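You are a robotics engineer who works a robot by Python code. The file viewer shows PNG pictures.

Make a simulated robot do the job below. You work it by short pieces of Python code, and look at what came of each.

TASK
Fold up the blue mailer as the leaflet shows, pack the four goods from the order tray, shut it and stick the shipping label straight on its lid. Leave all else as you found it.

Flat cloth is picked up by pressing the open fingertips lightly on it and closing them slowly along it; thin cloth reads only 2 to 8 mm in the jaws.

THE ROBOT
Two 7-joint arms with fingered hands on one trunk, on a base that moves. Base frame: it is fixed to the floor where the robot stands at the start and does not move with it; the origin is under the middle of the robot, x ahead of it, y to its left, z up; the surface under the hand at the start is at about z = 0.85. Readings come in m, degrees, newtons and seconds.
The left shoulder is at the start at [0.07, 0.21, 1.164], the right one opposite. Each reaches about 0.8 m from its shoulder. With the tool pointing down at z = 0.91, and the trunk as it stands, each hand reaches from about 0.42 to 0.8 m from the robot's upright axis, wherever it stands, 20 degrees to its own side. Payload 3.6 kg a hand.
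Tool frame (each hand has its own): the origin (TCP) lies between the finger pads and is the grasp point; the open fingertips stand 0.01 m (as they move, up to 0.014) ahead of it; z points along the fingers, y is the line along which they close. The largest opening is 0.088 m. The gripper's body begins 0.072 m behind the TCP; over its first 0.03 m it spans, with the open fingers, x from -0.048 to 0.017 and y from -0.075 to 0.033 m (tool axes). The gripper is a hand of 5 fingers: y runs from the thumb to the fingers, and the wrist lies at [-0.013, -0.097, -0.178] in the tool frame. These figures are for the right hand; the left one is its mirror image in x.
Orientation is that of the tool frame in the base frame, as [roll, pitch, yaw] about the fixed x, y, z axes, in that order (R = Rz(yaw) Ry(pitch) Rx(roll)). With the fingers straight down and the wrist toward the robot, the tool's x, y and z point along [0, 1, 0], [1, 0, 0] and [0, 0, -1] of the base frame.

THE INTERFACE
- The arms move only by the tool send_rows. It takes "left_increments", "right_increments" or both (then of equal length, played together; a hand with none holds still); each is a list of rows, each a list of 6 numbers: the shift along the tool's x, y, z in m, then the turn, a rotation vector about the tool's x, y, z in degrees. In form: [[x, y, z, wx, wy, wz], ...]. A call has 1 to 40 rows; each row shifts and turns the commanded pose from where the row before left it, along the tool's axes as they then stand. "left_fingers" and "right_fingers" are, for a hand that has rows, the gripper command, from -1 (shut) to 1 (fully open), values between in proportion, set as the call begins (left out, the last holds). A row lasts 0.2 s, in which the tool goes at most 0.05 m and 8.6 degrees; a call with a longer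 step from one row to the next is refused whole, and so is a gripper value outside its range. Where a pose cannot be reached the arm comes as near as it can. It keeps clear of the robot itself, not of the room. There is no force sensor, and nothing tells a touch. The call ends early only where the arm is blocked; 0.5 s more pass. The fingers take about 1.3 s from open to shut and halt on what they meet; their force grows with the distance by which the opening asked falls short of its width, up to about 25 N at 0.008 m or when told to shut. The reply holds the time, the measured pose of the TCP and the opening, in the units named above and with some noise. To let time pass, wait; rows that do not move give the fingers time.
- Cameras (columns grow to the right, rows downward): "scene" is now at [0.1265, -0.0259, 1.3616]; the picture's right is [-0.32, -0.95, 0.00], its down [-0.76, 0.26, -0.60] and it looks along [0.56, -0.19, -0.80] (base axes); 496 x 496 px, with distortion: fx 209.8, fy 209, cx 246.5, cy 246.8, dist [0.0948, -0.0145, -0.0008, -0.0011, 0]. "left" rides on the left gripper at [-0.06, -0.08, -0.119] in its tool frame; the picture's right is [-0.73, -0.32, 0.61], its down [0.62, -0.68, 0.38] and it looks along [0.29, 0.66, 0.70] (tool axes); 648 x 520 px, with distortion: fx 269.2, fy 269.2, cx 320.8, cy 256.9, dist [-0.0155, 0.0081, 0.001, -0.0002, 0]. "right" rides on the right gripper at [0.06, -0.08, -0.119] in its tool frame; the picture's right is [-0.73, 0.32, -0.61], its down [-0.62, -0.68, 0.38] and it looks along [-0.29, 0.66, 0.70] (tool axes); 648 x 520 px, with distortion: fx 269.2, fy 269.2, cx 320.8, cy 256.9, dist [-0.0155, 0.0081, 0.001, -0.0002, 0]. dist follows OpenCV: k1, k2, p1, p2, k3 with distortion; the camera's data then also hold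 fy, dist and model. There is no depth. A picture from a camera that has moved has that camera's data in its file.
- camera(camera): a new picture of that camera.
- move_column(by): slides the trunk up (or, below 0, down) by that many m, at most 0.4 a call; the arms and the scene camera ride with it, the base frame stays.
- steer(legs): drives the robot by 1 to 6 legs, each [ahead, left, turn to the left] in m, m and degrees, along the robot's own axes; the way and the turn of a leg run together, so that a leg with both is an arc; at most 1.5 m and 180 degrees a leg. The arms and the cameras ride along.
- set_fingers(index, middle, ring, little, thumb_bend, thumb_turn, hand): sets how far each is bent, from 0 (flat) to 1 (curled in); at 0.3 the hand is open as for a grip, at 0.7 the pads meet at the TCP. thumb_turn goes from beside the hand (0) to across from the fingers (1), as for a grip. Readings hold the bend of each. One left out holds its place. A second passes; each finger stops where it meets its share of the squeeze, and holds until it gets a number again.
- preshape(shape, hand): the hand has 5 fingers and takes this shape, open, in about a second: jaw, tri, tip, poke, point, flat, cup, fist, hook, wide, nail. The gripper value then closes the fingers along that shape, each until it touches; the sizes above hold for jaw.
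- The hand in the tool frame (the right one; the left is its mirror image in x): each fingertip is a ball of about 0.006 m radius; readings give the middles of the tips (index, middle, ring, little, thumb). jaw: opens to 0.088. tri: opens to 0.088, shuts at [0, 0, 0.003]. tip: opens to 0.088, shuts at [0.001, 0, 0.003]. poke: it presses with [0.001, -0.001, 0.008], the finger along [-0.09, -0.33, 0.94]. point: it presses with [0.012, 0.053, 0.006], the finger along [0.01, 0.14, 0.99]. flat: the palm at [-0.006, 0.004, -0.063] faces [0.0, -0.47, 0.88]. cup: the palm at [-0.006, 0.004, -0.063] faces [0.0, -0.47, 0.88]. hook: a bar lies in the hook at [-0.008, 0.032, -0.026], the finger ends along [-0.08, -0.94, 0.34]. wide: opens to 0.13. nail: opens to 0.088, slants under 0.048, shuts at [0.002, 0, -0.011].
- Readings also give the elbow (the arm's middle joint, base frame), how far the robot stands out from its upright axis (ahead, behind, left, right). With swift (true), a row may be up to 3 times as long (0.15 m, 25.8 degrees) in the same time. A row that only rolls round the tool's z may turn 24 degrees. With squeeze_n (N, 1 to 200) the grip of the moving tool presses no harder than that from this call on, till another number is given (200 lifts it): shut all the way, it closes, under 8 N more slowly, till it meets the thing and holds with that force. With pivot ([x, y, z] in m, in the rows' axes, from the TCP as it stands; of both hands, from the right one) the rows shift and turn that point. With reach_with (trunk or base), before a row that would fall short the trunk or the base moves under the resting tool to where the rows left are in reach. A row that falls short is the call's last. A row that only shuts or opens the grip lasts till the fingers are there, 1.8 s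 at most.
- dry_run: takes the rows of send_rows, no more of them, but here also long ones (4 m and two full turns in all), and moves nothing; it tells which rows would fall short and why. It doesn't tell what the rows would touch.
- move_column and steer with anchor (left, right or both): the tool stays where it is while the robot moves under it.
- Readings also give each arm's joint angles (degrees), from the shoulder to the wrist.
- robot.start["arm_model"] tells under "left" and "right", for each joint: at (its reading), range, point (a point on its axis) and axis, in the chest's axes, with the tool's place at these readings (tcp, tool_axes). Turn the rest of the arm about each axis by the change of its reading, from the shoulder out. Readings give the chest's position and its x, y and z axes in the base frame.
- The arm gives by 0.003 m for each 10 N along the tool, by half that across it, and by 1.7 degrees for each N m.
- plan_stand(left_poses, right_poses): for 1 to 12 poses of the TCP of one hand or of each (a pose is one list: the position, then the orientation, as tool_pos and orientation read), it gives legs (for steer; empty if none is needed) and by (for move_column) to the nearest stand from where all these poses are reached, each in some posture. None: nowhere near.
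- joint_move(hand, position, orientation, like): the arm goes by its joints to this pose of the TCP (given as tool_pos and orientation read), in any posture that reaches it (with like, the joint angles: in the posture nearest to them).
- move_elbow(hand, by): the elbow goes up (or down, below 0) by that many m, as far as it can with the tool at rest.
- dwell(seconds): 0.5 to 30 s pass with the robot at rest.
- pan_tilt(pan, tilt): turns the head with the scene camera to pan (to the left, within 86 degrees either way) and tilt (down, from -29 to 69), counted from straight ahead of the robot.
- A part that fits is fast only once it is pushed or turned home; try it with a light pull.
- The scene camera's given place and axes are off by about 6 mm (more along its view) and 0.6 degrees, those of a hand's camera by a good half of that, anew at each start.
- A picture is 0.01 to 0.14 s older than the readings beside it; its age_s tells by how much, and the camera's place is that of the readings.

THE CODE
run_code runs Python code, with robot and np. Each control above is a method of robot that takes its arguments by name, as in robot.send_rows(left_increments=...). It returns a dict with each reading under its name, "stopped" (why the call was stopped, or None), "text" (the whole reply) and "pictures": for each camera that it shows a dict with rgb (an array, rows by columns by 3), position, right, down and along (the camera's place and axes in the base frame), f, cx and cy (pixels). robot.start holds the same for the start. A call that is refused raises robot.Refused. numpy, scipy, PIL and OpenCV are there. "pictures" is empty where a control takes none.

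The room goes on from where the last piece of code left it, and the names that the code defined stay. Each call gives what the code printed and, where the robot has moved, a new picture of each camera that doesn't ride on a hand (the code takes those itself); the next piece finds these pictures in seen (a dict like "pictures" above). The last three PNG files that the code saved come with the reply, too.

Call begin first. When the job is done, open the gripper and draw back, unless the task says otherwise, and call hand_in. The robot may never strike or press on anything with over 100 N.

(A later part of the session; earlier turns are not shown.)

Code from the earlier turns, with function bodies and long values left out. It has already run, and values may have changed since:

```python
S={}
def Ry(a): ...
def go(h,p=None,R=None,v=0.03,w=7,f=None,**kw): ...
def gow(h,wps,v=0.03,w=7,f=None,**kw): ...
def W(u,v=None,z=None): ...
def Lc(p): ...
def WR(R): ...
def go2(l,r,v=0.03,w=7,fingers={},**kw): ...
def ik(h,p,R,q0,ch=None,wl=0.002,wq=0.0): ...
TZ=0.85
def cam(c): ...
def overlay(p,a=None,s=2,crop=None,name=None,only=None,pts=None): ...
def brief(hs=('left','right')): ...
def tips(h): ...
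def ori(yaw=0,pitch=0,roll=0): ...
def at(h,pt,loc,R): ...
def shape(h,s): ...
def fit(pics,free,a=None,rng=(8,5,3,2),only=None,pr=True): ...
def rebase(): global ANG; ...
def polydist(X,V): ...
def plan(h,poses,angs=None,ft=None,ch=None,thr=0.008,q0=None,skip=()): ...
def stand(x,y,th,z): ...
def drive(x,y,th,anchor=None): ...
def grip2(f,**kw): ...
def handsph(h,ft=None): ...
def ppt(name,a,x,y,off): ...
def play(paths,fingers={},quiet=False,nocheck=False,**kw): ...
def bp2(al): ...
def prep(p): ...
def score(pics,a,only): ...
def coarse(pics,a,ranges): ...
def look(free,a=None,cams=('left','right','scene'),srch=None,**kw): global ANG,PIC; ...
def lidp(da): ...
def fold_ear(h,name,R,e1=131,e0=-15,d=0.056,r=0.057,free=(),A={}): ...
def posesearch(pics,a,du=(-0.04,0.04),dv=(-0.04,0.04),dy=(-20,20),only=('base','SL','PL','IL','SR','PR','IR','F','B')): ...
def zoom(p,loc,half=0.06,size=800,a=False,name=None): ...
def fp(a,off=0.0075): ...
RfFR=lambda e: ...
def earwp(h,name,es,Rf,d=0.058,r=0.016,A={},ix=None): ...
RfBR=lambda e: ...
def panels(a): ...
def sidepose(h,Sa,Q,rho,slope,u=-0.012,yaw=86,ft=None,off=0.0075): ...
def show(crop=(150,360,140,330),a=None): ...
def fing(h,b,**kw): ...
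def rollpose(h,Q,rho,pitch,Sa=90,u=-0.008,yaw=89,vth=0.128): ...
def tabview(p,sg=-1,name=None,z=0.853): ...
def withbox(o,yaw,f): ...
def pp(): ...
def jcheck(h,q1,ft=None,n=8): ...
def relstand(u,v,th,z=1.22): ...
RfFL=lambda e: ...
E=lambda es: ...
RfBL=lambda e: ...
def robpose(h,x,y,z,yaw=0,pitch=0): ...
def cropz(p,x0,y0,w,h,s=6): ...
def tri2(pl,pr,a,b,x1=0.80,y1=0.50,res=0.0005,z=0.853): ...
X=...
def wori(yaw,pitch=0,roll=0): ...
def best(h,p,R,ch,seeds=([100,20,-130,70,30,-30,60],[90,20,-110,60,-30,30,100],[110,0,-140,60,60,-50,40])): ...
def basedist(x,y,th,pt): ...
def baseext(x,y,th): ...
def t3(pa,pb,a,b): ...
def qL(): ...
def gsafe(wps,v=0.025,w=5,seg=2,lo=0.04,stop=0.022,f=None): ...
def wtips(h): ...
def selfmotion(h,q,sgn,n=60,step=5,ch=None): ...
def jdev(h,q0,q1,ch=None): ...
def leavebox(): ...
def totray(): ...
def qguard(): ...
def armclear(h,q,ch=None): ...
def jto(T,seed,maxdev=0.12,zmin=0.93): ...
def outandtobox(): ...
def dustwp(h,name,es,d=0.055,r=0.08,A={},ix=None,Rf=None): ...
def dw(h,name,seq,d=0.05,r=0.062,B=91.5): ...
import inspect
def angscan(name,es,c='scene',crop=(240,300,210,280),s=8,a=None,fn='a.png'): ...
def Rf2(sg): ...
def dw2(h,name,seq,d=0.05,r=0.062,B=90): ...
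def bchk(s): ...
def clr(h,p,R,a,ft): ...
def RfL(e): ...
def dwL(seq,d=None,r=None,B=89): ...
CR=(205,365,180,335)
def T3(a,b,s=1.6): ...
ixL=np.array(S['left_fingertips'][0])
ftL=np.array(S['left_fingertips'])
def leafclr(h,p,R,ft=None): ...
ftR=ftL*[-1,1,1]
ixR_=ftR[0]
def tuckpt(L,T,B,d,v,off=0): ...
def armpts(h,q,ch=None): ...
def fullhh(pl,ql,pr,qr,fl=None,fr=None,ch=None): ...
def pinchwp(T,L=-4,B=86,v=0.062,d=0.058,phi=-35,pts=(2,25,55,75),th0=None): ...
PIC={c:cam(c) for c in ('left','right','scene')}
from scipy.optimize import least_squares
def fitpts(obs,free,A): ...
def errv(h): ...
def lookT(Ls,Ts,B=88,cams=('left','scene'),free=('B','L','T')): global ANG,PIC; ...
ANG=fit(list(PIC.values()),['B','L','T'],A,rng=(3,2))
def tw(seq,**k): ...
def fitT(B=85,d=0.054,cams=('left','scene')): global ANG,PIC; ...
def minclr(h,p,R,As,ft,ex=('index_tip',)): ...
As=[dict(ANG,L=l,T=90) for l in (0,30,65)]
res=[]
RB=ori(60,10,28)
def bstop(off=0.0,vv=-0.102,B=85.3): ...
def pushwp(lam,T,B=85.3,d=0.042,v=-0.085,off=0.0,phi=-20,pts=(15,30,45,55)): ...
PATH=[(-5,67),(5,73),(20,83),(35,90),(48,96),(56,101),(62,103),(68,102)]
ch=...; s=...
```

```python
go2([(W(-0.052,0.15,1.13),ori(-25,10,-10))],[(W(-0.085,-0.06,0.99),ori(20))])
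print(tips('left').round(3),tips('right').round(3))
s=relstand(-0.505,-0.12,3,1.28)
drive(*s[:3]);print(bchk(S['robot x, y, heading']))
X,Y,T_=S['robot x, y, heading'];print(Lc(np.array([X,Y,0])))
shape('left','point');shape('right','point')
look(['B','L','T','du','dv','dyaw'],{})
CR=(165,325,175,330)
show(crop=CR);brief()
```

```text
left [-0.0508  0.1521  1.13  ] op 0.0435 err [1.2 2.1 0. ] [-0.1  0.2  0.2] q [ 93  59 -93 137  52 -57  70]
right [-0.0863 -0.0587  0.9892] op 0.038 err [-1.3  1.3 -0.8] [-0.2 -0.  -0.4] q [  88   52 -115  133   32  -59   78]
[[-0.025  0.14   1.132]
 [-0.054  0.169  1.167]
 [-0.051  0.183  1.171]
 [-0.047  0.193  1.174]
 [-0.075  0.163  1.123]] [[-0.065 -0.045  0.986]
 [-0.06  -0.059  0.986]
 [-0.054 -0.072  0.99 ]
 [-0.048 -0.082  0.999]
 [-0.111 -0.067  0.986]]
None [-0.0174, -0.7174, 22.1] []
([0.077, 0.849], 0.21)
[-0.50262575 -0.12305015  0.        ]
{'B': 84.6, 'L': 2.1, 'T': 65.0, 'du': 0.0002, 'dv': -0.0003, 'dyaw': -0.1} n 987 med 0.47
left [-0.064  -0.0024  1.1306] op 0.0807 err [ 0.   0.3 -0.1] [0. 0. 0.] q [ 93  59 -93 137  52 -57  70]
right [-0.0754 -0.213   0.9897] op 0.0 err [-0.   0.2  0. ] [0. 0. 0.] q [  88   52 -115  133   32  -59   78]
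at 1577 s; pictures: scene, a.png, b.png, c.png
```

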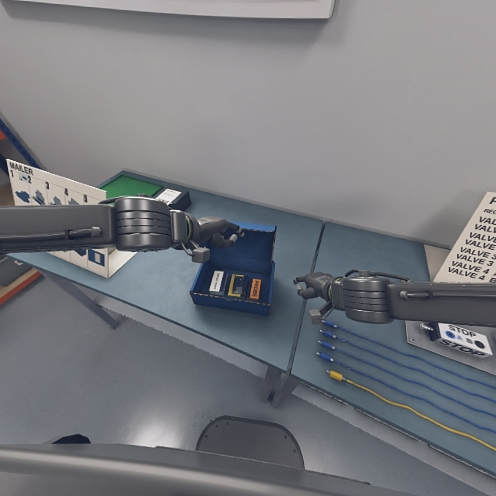

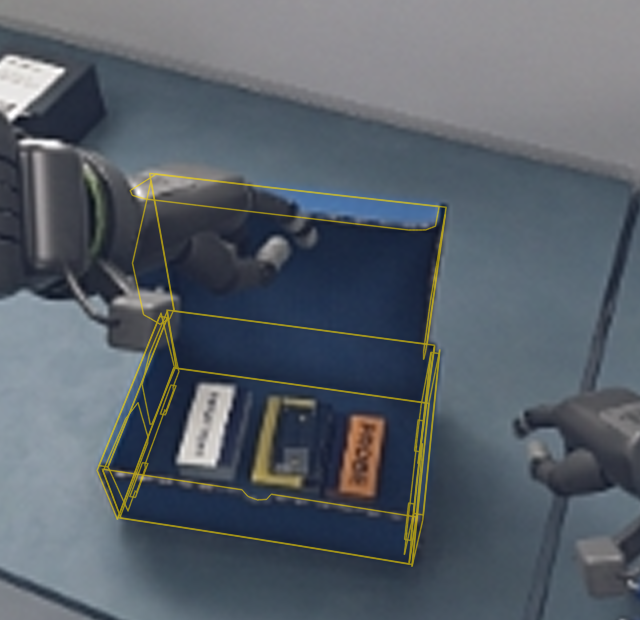

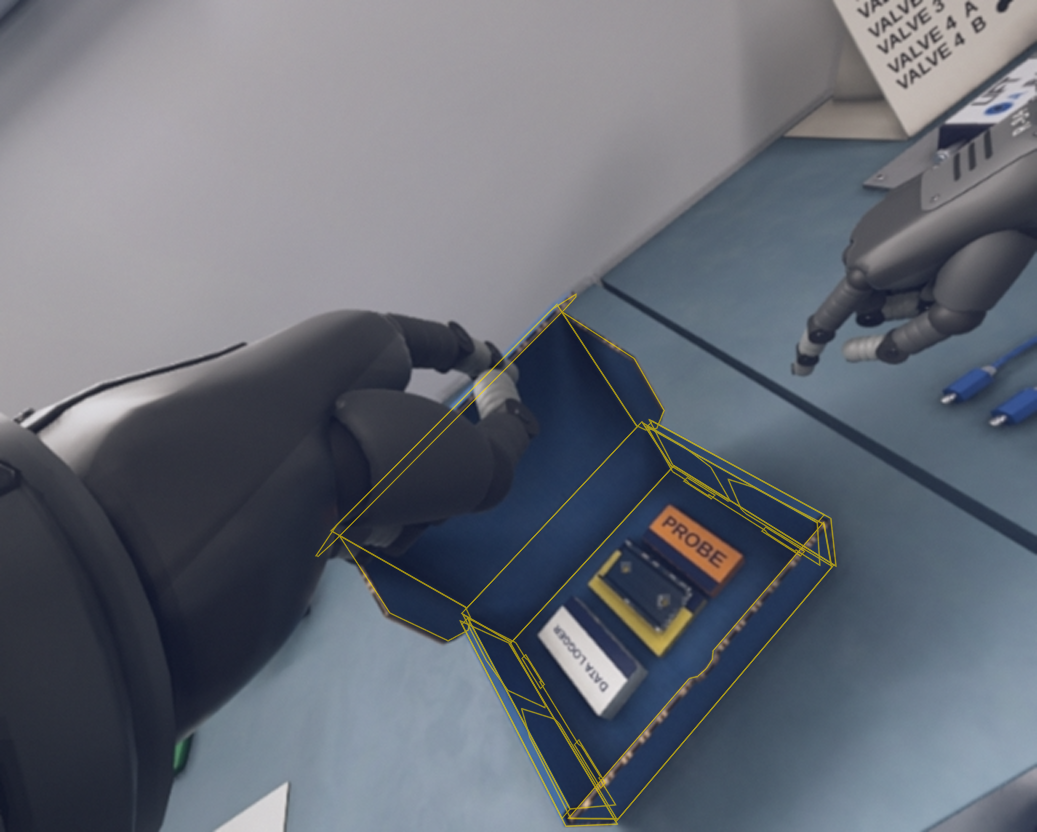

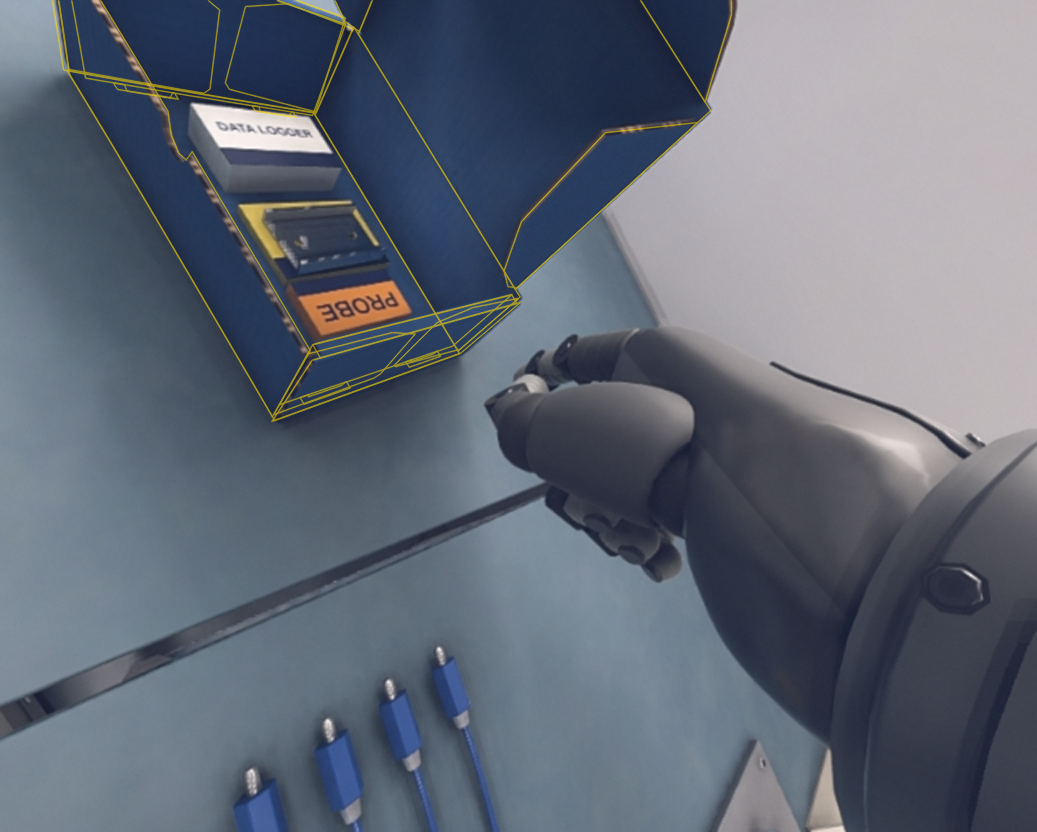

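```python
ftR=np.array(S['right_fingertips']);ftL=np.array(S['left_fingertips']);ixR_=ftR[0];ixL=ftL[0];print(ftR.round(4),ftL.round(4))
Rb=WR(np.eye(3))
b0=bstop(0.004)
wp=[(W(-0.01,-0.21,0.96),ori(42,8,15)),(b0[0]+Rb@np.array([0.0,-0.045,0.01]),RB),(b0[0]+Rb@np.array([0.002,-0.02,0.0]),RB),b0]
plan('right',wp,thr=0.015)
gow('right',wp[:2],v=0.025)
gow('right',wp[2:],v=0.01)
print(tips('right').round(4))
look(['B','L','T','du','dv','dyaw'],{})
show(crop=CR)
```

```text
[[ 0.0114  0.0533  0.0002]
 [-0.0081 -0.0057 -0.0442]
 [-0.0212 -0.0086 -0.0483]
 [-0.0321 -0.0097 -0.053 ]
 [ 0.015   0.0263 -0.0219]] [[-0.012   0.0525 -0.0003]
 [ 0.0084 -0.0062 -0.0482]
 [ 0.0215 -0.0084 -0.0528]
 [ 0.0308 -0.0077 -0.0558]
 [-0.0156  0.0257 -0.0222]]
r [-0.01 -0.21  0.96] [  78   55 -108  108   69  -19   27] m36 | 
r [ 0.076 -0.197  0.906] [ 55  26 -66  45 120 -62 -56] m19 | 
r [ 0.078 -0.172  0.896] [ 55  21 -65  42 118 -61 -56] m20 | index_tip/EBR:6 index_tip/B:6 index_tip/SR:10 index/EBR:11 index/B:11 index/SR:14
r [ 0.076 -0.152  0.896] [ 55  20 -65  43 116 -60 -54] m21 | index_tip/B:3 thumb_tip/SR:4 index/B:6 thumb_tip/PR:7 thumb_tip/B:7 thumb_tip/EBR:7 index/L:7 index/DR:8
right [ 0.0768 -0.1983  0.9068] op 0.0 err [ 0.8 -1.2  1.3] [0.  0.2 0.1] q [  82   21 -141   48   19   52   95]
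right [ 0.0769 -0.1526  0.8962] op 0.0 err [ 0.9 -0.5  0.7] [ 0.2 -0.2 -0.1] q [  77   18 -129   45    7   48  102]
[[ 0.0937 -0.1027  0.9107]
 [ 0.0962 -0.1785  0.9335]
 [ 0.1076 -0.1865  0.931 ]
 [ 0.1165 -0.1918  0.9292]
 [ 0.0849 -0.1341  0.9275]]
{'B': 84.5, 'L': 3.3, 'T': 60.6, 'du': 0.0003, 'dv': -0.0004, 'dyaw': 0.0} n 819 med 0.46
at 1581 s; pictures: scene, a.png, b.png, c.png
```

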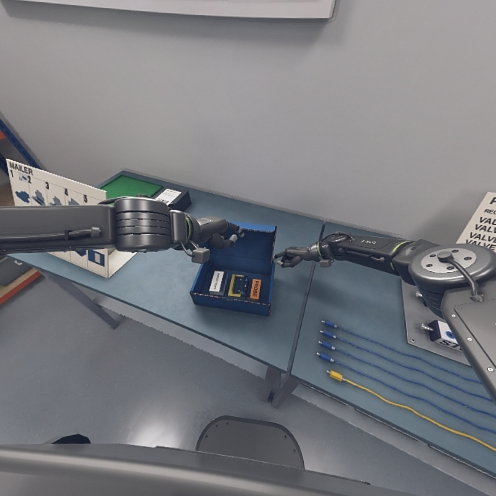

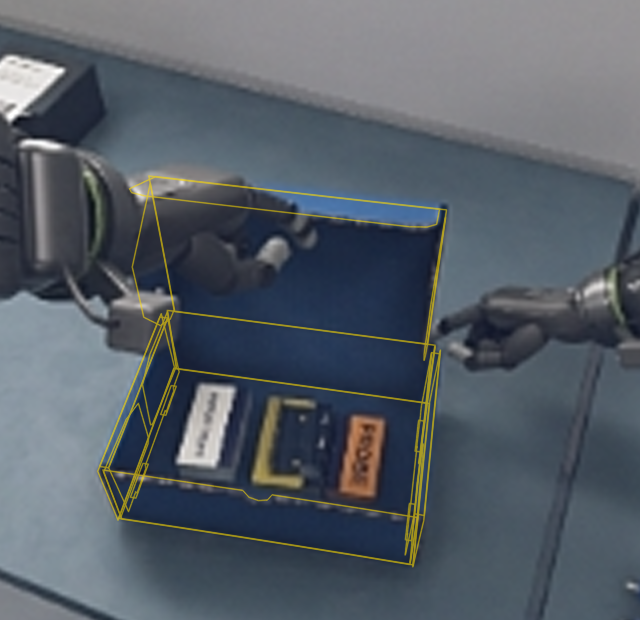

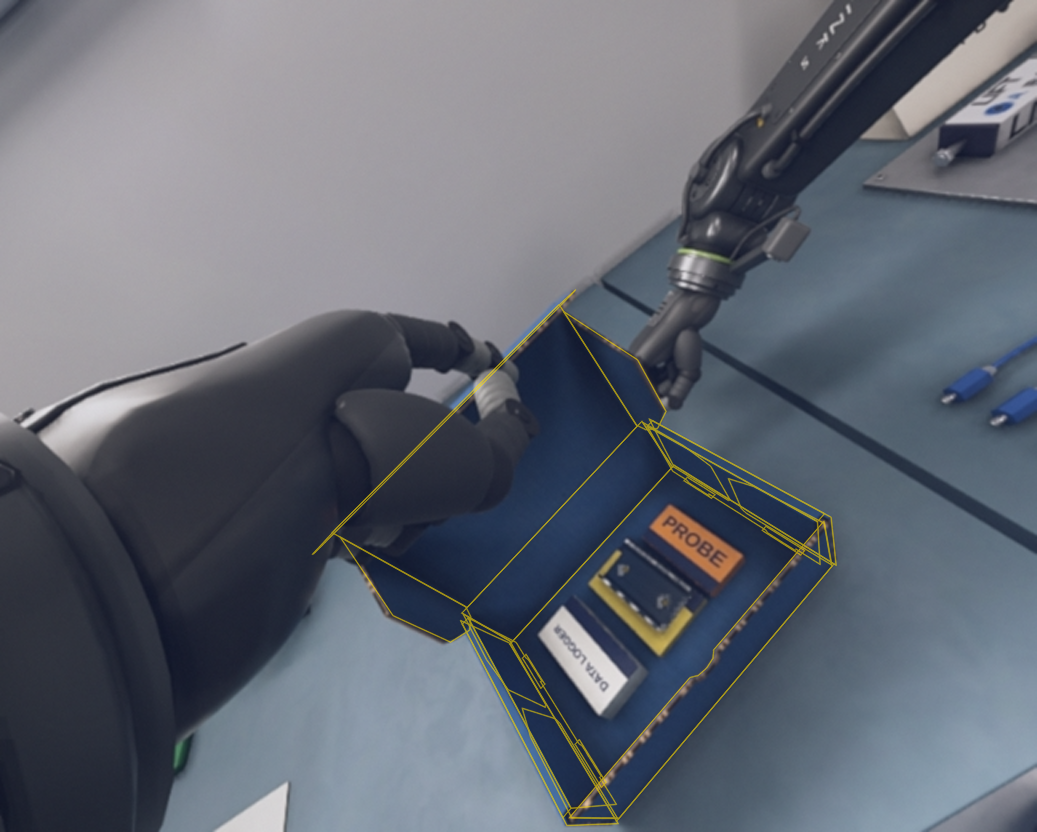

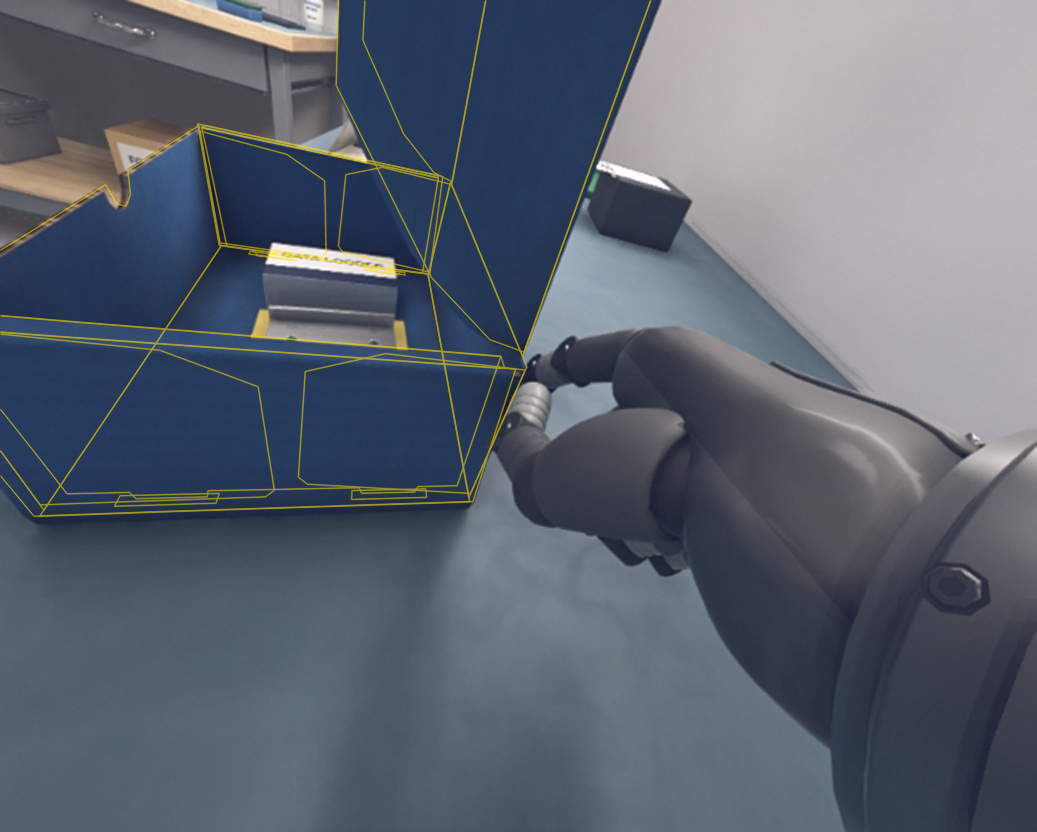

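```python
print(S['right_elbow'])
go('right',*bstop(-0.0005),v=0.005)
PT=(-3,22,42,52)
def pw(seq,**k): return [pushwp(l,T,pts=PT,**k) for l,T in seq]
w0=pushwp(-2,63,pts=PT,off=0.012)
wp=[(W(-0.03,-0.05,1.14),ori(-8,3)@Ry(-15)),(w0[0]+np.array([0,0,0.03]),w0[1]),w0]
plan('left',wp,thr=0.012)
gow('left',wp,v=0.02)
print(tips('left')[0],ppt('T',{},0.042,-0.085,-0.0075))
gow('left',pw([(-2,64),(5,72),(20,81)]),v=0.01,w=4)
look(['B','L','T','du','dv','dyaw'],dict(L=24,T=80),srch={'L':(5,40),'T':(60,95)})
show(crop=CR);brief()
```

```text
[0.4208, -0.845, 1.202]
right [ 0.0729 -0.1539  0.896 ] op 0.0 err [ 1.1 -1.7  0.1] [-0.1 -0.  -0.2] q [  78   20 -129   48    7   46  102]
l [-0.03 -0.05  1.14] [101  44 -99 126  59 -61  86] m18 | 
l [ 0.008 -0.074  1.143] [ 104   36 -102  114   67  -58   91] m23 | 
l [ 0.008 -0.074  1.113] [ 101   36 -104  114   62  -57   94] m24 | index_tip/T:10
left [ 0.0117 -0.0755  1.1116] op 0.0807 err [ 3.3 -1.3 -1.3] [ 0.  -0.1 -0.1] q [ 89  37 -89 114  58 -66  88]
[ 0.0643522  -0.08684366  1.11331782] [ 0.05815117 -0.08541407  1.10544771]
left [-0.0572 -0.0732  1.0434] op 0.0 err [ 0.4  1.  -0. ] [-0.1 -0.2 -0.2] q [  71   42 -100  136    1  -75  109]
{'B': 89.7, 'L': 16.4, 'T': 85.6, 'du': -0.0001, 'dv': -0.0019, 'dyaw': -0.4} n 567 med 0.49
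left [-0.0572 -0.0732  1.0434] op 0.0 err [ 0.4  1.  -0. ] [-0.1 -0.2 -0.2] q [  71   42 -100  136    1  -75  109]
right [ 0.0724 -0.1543  0.8964] op 0.0807 err [ 0.6 -2.1  0.5] [ 0.1 -0.2 -0.2] q [  79   20 -130   49    7   46  102]
at 1587 s; pictures: scene, a.png, b.png, c.png
```

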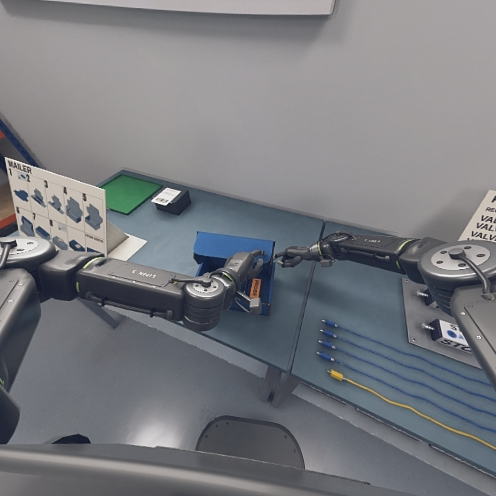

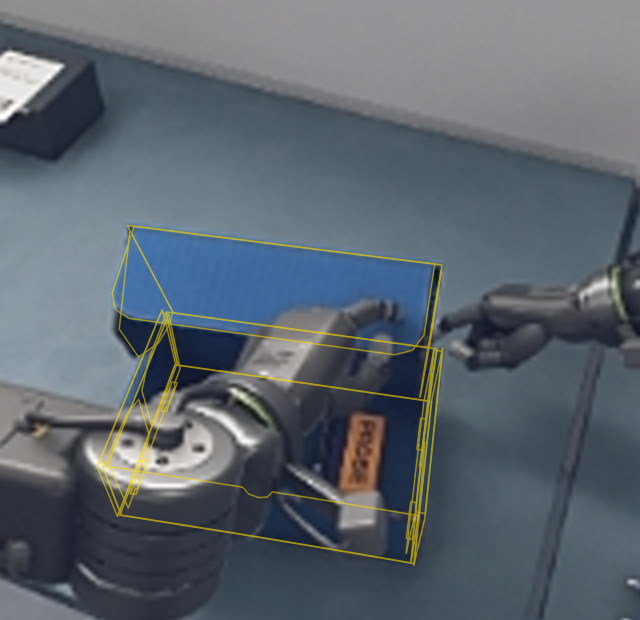

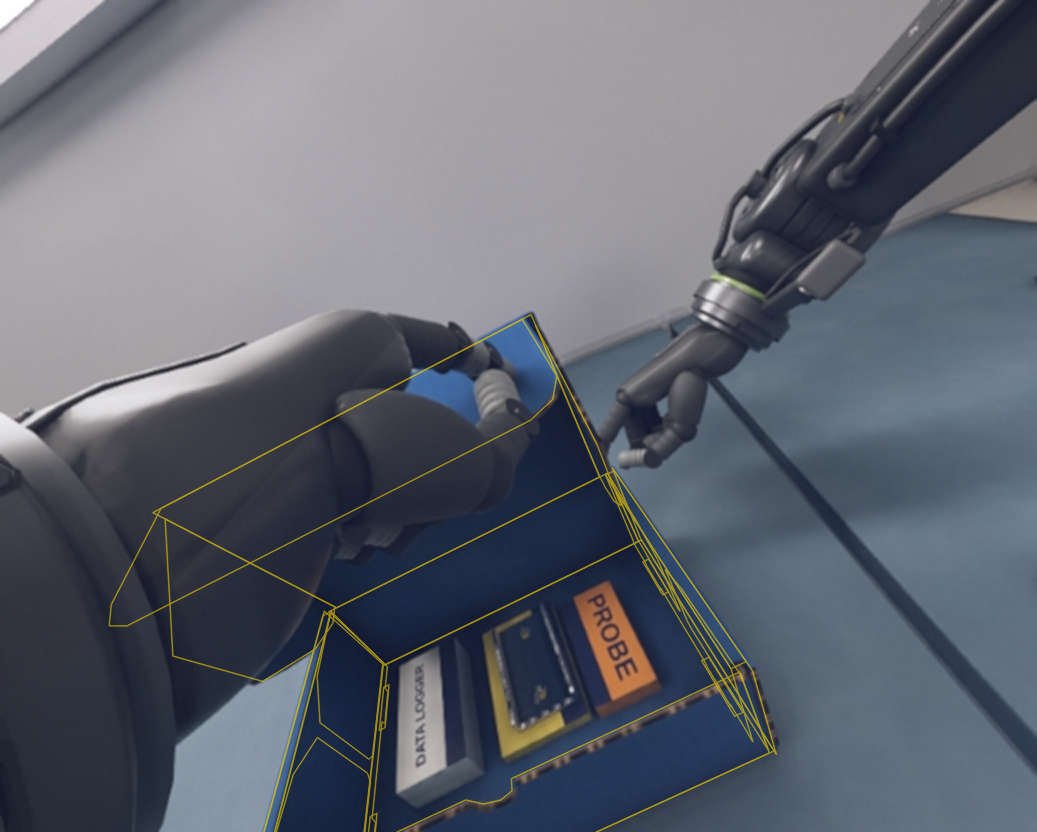

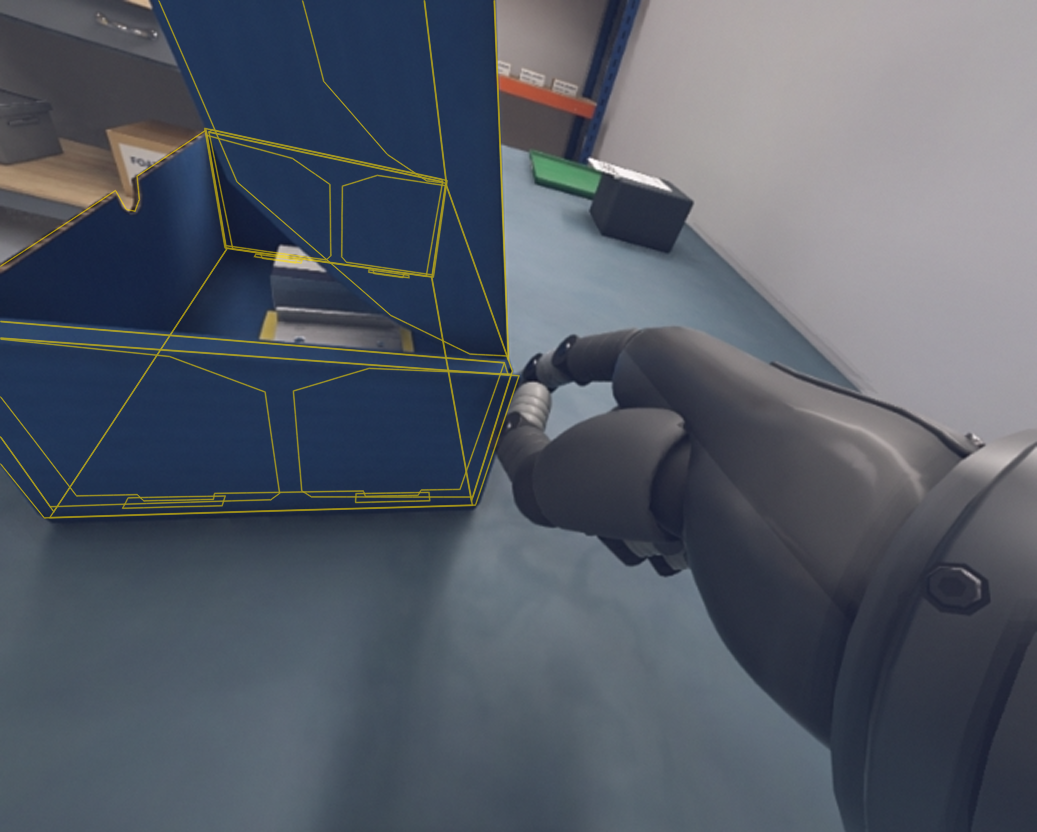

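```python
def fpos():
    fr=panels(ANG)['T'][0];x=tips('left')[0]-fr[0];return np.round([x@fr[1],x@fr[2],x@fr[3]],4)
print(fpos())
ANG.update(dv=-0.0008,dyaw=-0.2)
gow('left',pw([(26,85),(36,88)],B=89),v=0.01,w=4)
look(['B','L','T','du','dv','dyaw'],dict(L=37,T=88),srch={'L':(15,50),'T':(70,105)})
print(fpos())
show(crop=CR);brief()
```

```text
[ 0.0444 -0.0817 -0.005 ]
left [-0.0903 -0.0747  1.0008] op 0.0 err [ 0.5 -0.2  2.2] [-0.2 -0.3 -0.1] q [  55   42 -104  135  -30  -78  110]
{'B': 89.9, 'L': 33.9, 'T': 100.5, 'du': 0.0006, 'dv': -0.0028, 'dyaw': -0.5} n 570 med 0.36
[ 0.0425 -0.0838 -0.0163]
left [-0.0903 -0.0747  1.0008] op 0.0 err [ 0.5 -0.2  2.2] [-0.2 -0.3 -0.1] q [  55   42 -104  135  -30  -78  110]
right [ 0.0727 -0.1535  0.8977] op 0.0807 err [ 0.9 -1.4  1.8] [ 0.1 -0.2 -0.2] q [  79   20 -130   50    7   46  102]
at 1589 s; pictures: scene, a.png, b.png, c.png
```

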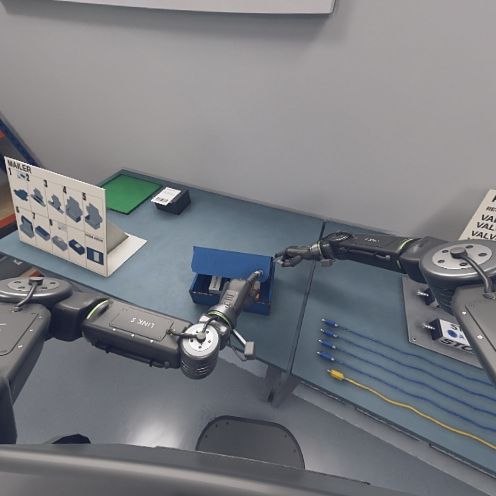

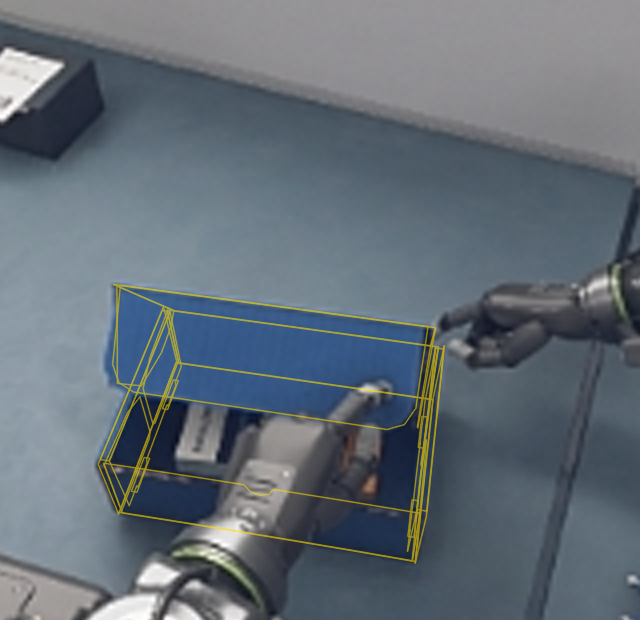

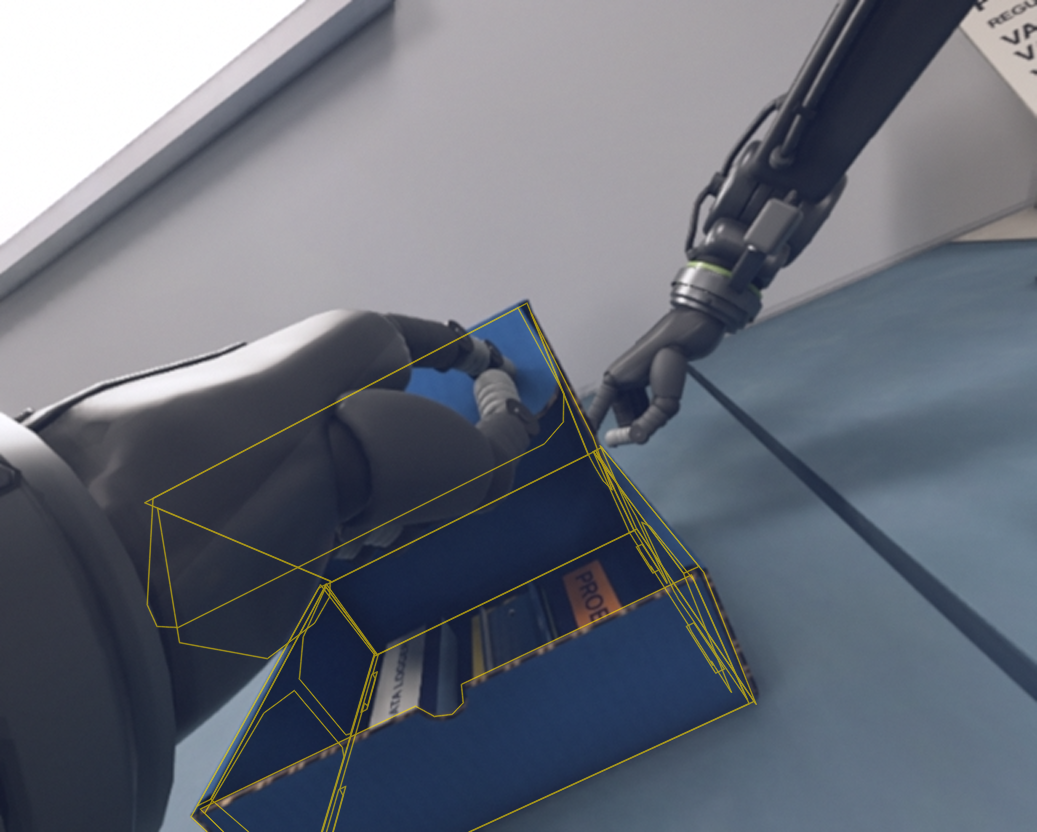

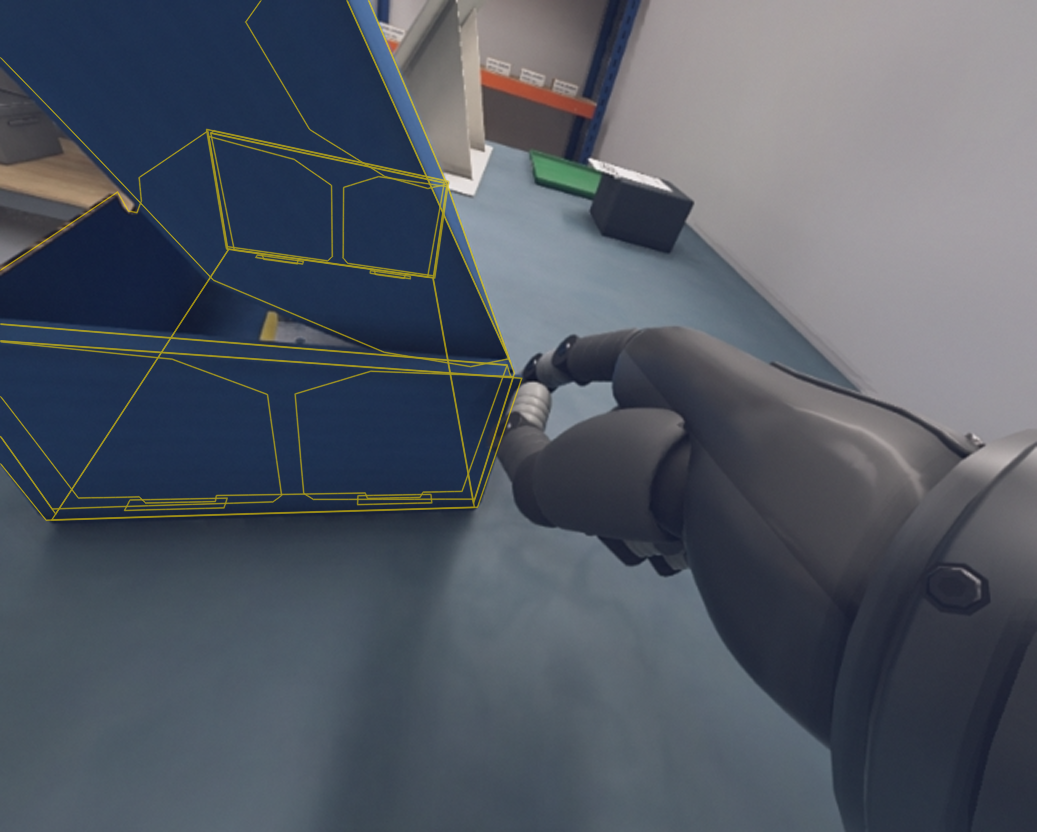

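```python
def tieT(a):
    tp=tips('left')[0]
    def g(T):
        fr=panels(dict(a,T=T[0]))['T'][0];return [((tp-fr[0])@fr[3]+0.0062)*1000]
    return float(least_squares(g,[a['T']]).x[0])
ANG['T']=tieT(ANG);print(ANG['T'],fpos())
overlay(PIC['left'],False,s=6,crop=(100,260,330,500),name='b.png');overlay(PIC['scene'],s=7,crop=(180,290,230,325),name='a.png');
```

```text
87.38167517584624 [ 0.0451 -0.0838 -0.0062]
at 1589 s; pictures: b.png, a.png
```

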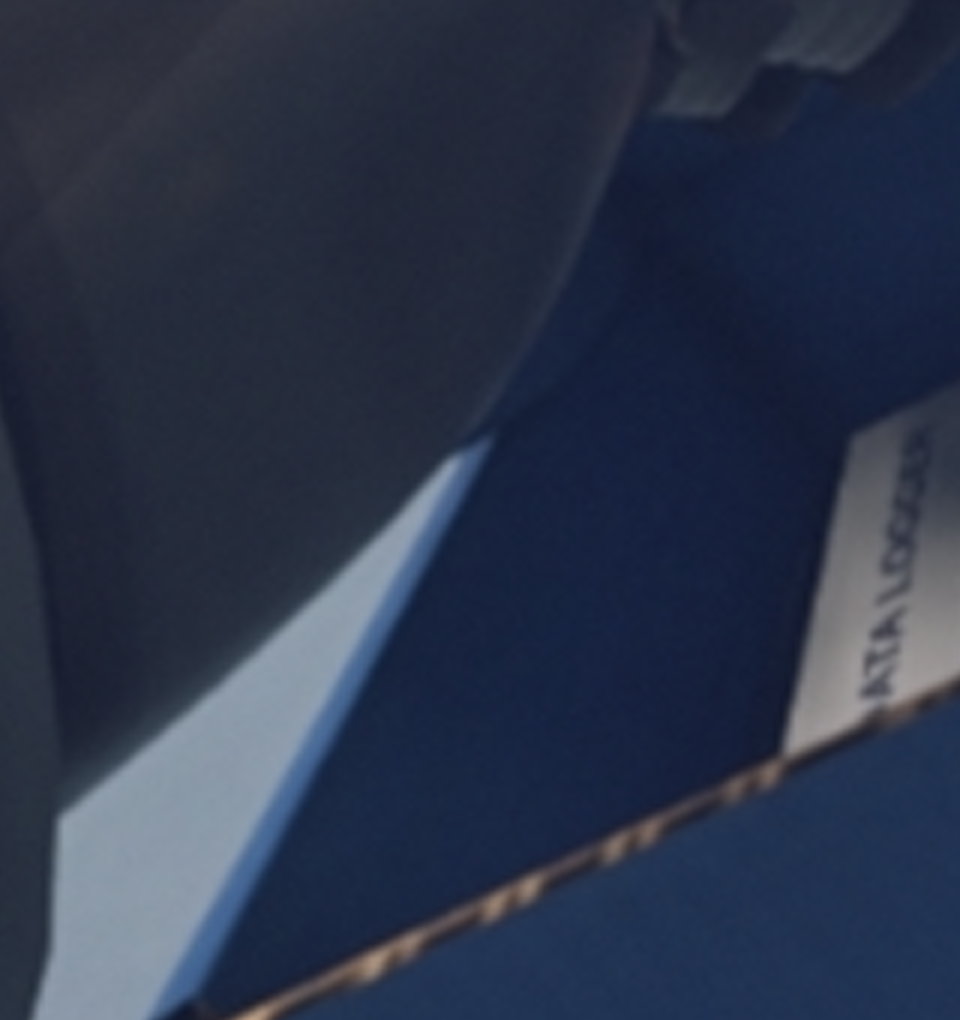

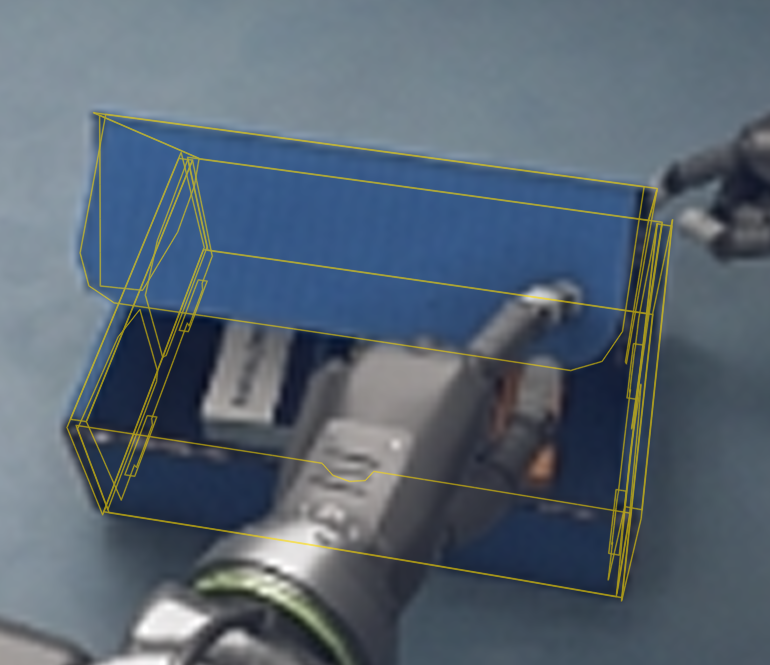

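```python
def lookC(init,free=('B','L','du','dv','dyaw')):
    global ANG,PIC
    PIC={c:cam(c) for c in ('left','right','scene')}
    a=dict(ANG,**init)
    for i in range(2):
        a['T']=tieT(a);a=fit(list(PIC.values()),list(free),a,rng=(5,3,2) if i==0 else (2,),pr=i==1)
    a['T']=tieT(a);ANG=a
    print('T',round(a['T'],1),'finger',fpos(),'tuck tip',[np.round(ppt('T',{},0.072,v,0),4) for v in (-0.088,0.088)],'F top',[np.round(ppt('F',{},0.078,v,0),4) for v in (-0.088,0.088)])
ANG.update(dv=-0.0015,dyaw=-0.3)
gow('left',pw([(45,93),(53,99)],B=89,d=0.044,off=-0.001),v=0.008,w=3)
lookC(dict(L=53,B=88))
show(crop=CR);brief()
```

```text
left [-0.1017 -0.0748  0.9413] op 0.0 err [-0.4  0.2  0.3] [-0.  -0.2 -0.2] q [ 31  40 -95 121 -61 -69 113]
{'B': 88.3, 'L': 49.7, 'du': 0.002, 'dv': -0.0016, 'dyaw': 1.0} n 519 med 0.27
T 98.0 finger [ 0.0594 -0.0824 -0.0062] tuck tip [array([-0.0694, -0.0908,  0.9681]), array([-0.0724,  0.0852,  0.9681])] F top [array([-0.0729, -0.0909,  0.929 ]), array([-0.0758,  0.0851,  0.929 ])]
left [-0.1017 -0.0748  0.9413] op 0.0 err [-0.4  0.2  0.3] [-0.  -0.2 -0.2] q [ 31  40 -95 121 -61 -69 113]
right [ 0.0727 -0.1536  0.8977] op 0.0807 err [ 1.  -1.5  1.8] [ 0.1 -0.2 -0.2] q [  79   20 -130   50    7   46  102]
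at 1592 s; pictures: scene, a.png, b.png, c.png
```

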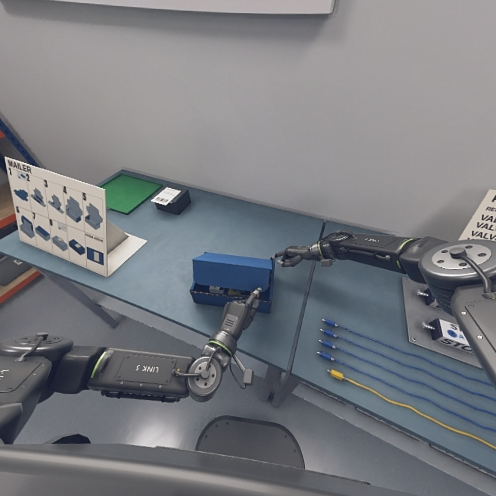

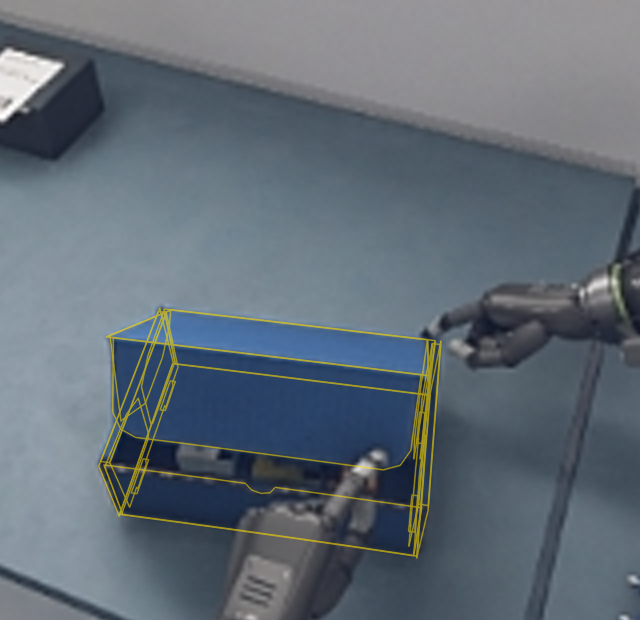

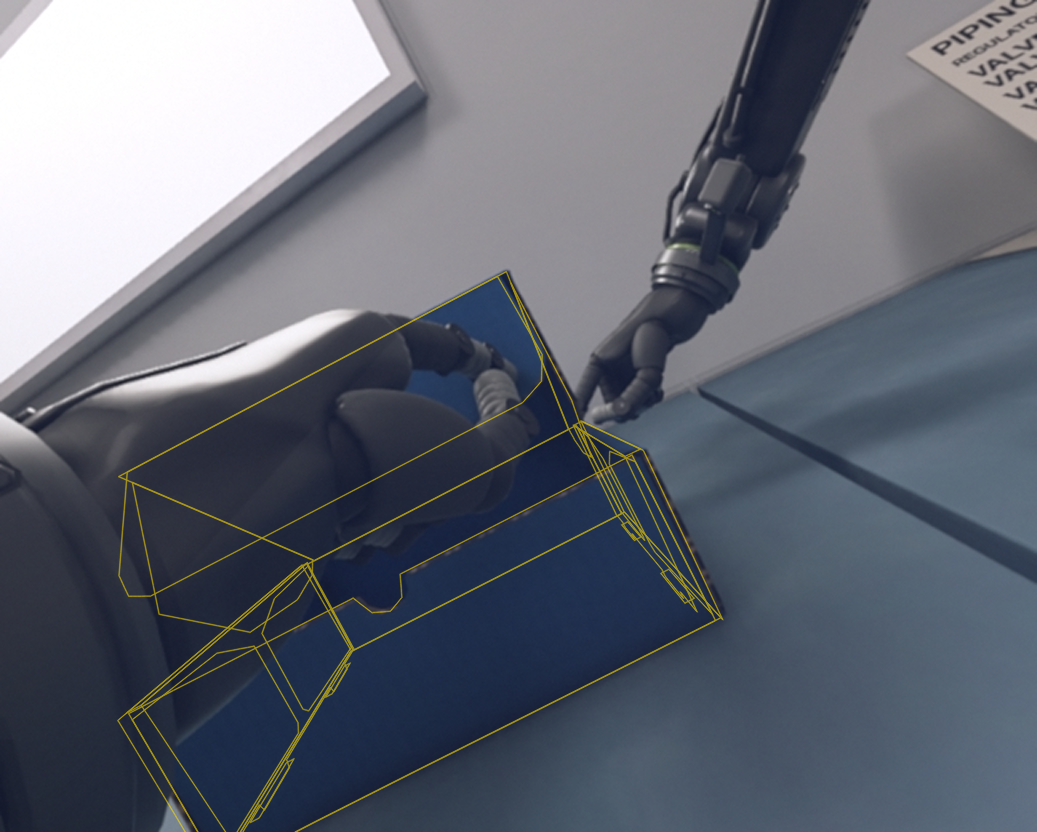

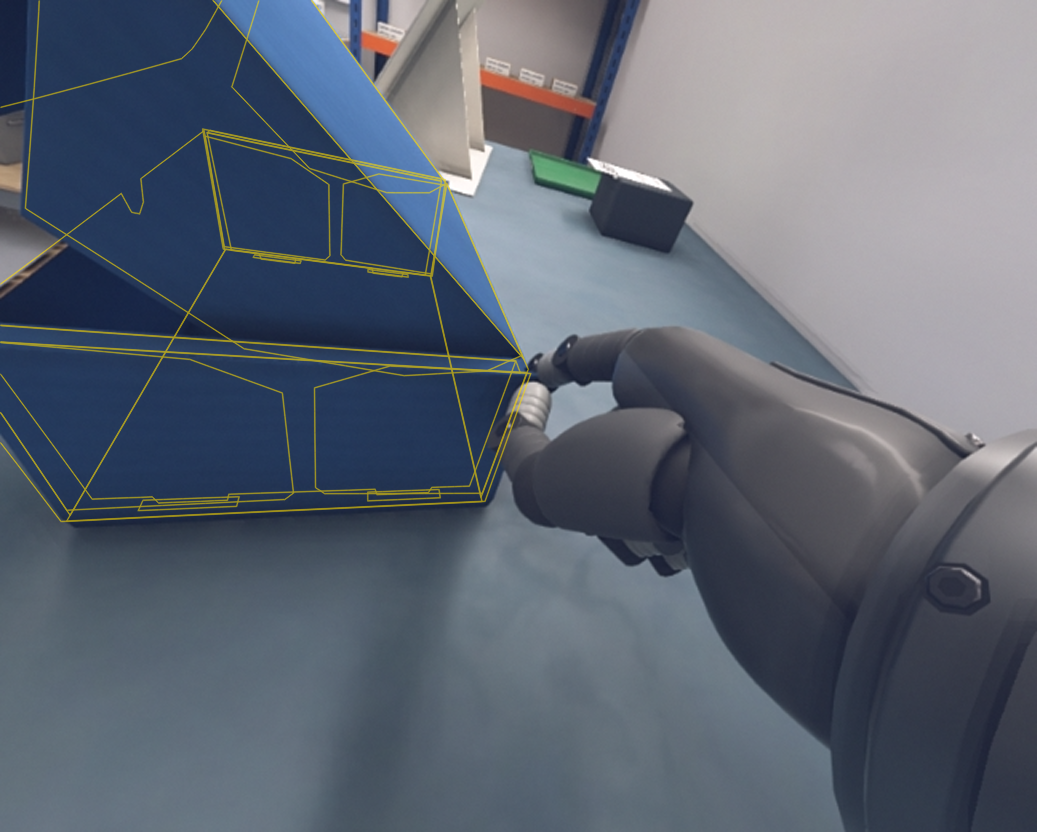

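```python
print(np.round(S['left_fingertips'][0],4),ixL)
gow('left',pw([(44,91),(38,82),(33,72)],B=88.5,d=0.056),v=0.012,w=4)
gow('left',pw([(30,66)],B=88.5,d=0.056,off=0.025),v=0.012,w=4)
look(['B','L','T','du','dv','dyaw'],dict(L=32,T=68),srch={'L':(15,50),'T':(55,85)})
show(crop=CR);brief()
```

```text
[-0.0108  0.053   0.0004] [-0.012   0.0525 -0.0003]
left [-0.1016 -0.0746  1.0197] op 0.0 err [ 0.1  1.8 -0.6] [-0.1 -0.1 -0. ] q [ 40  42 -80 141 -14 -77  91]
DRY: left hand would fall short: row 3 (row 3: joint 4, 6 at its end (1 is at the shoulder); short by 0.005 m and 1.0 degrees; the last pose is in reach with the trunk moved by 0.05 m; with reach_with the robot looks for a place from which the rows are in reach)
left fingertips at the last pose, as now bent (base frame): [[0.399, -0.538, 1.083], [0.323, -0.526, 1.1], [0.316, -0.514, 1.1], [0.313, -0.504, 1.099], [0.366, -0.544, 1.095]]
Traceback (most recent call last):
  File "code254", line 3, in <module>
    gow('left',pw([(30,66)],B=88.5,d=0.056,off=0.025),v=0.012,w=4)
    ~~~^^^^^^^^^^^^^^^^^^^^^^^^^^^^^^^^^^^^^^^^^^^^^^^^^^^^^^^^^^^
  File "code7", line 46, in gow
    return play(mkpaths({h:wps},v,w),{} if f is None else {h:f},**kw)
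  File "code74", line 7, in play
    if not r['text'].startswith('every row is in reach'): print('DRY:',r['text'][:700]);raise RuntimeError('dry run failed')
                                                                                        ^^^^^^^^^^^^^^^^^^^^^^^^^^^^^^^^^^^^
RuntimeError: dry run failed
at 1594 s; pictures: scene
```

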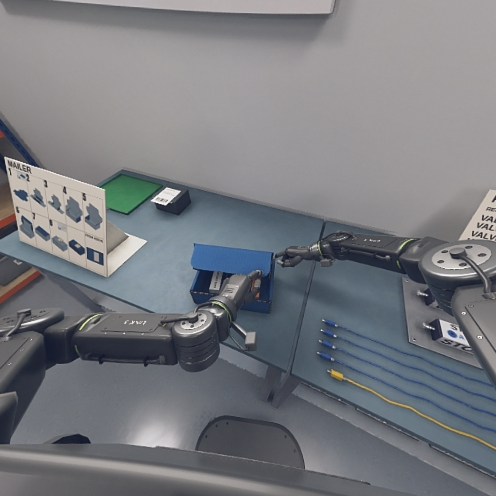

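```python
tp=tips('left')[0];print(tp)
wp=[at('left',ixL,tp+[0.002,0,0.02],ori(0,15)@Ry(-20)),at('left',ixL,tp+[0.015,0,0.06],ori(0,5)@Ry(-20))]
plan('left',wp)
gow('left',wp,v=0.012,w=4)
look(['B','L','T','du','dv','dyaw'],dict(L=30,T=68),srch={'L':(10,50),'T':(55,85)})
show(crop=CR);brief()
```

```text
[-0.05565522 -0.08596575  1.04497921]
l [-0.103 -0.075  1.047] [ 72  42 -99 143  11 -81 109] m0 | 
l [-0.093 -0.075  1.096] [ 101   40 -107  140   40  -69  117] m4 | 
left [-0.0924 -0.0748  1.096 ] op 0.0 err [ 0.2 -0.  -0. ] [-0.1  0.1  0. ] q [ 90  42 -95 141  40 -76 109]
{'B': 90.1, 'L': 27.9, 'T': 62.0, 'du': 0.0052, 'dv': -0.0023, 'dyaw': 0.7} n 510 med 0.54
left [-0.0924 -0.0748  1.096 ] op 0.0 err [ 0.2 -0.  -0. ] [-0.1  0.1  0. ] q [ 90  42 -95 141  40 -76 109]
right [ 0.0731 -0.1536  0.8974] op 0.0 err [ 1.3 -1.5  1.5] [ 0.1 -0.  -0.1] q [  80   21 -129   52    6   45  103]
at 1596 s; pictures: scene, a.png, b.png, c.png
```

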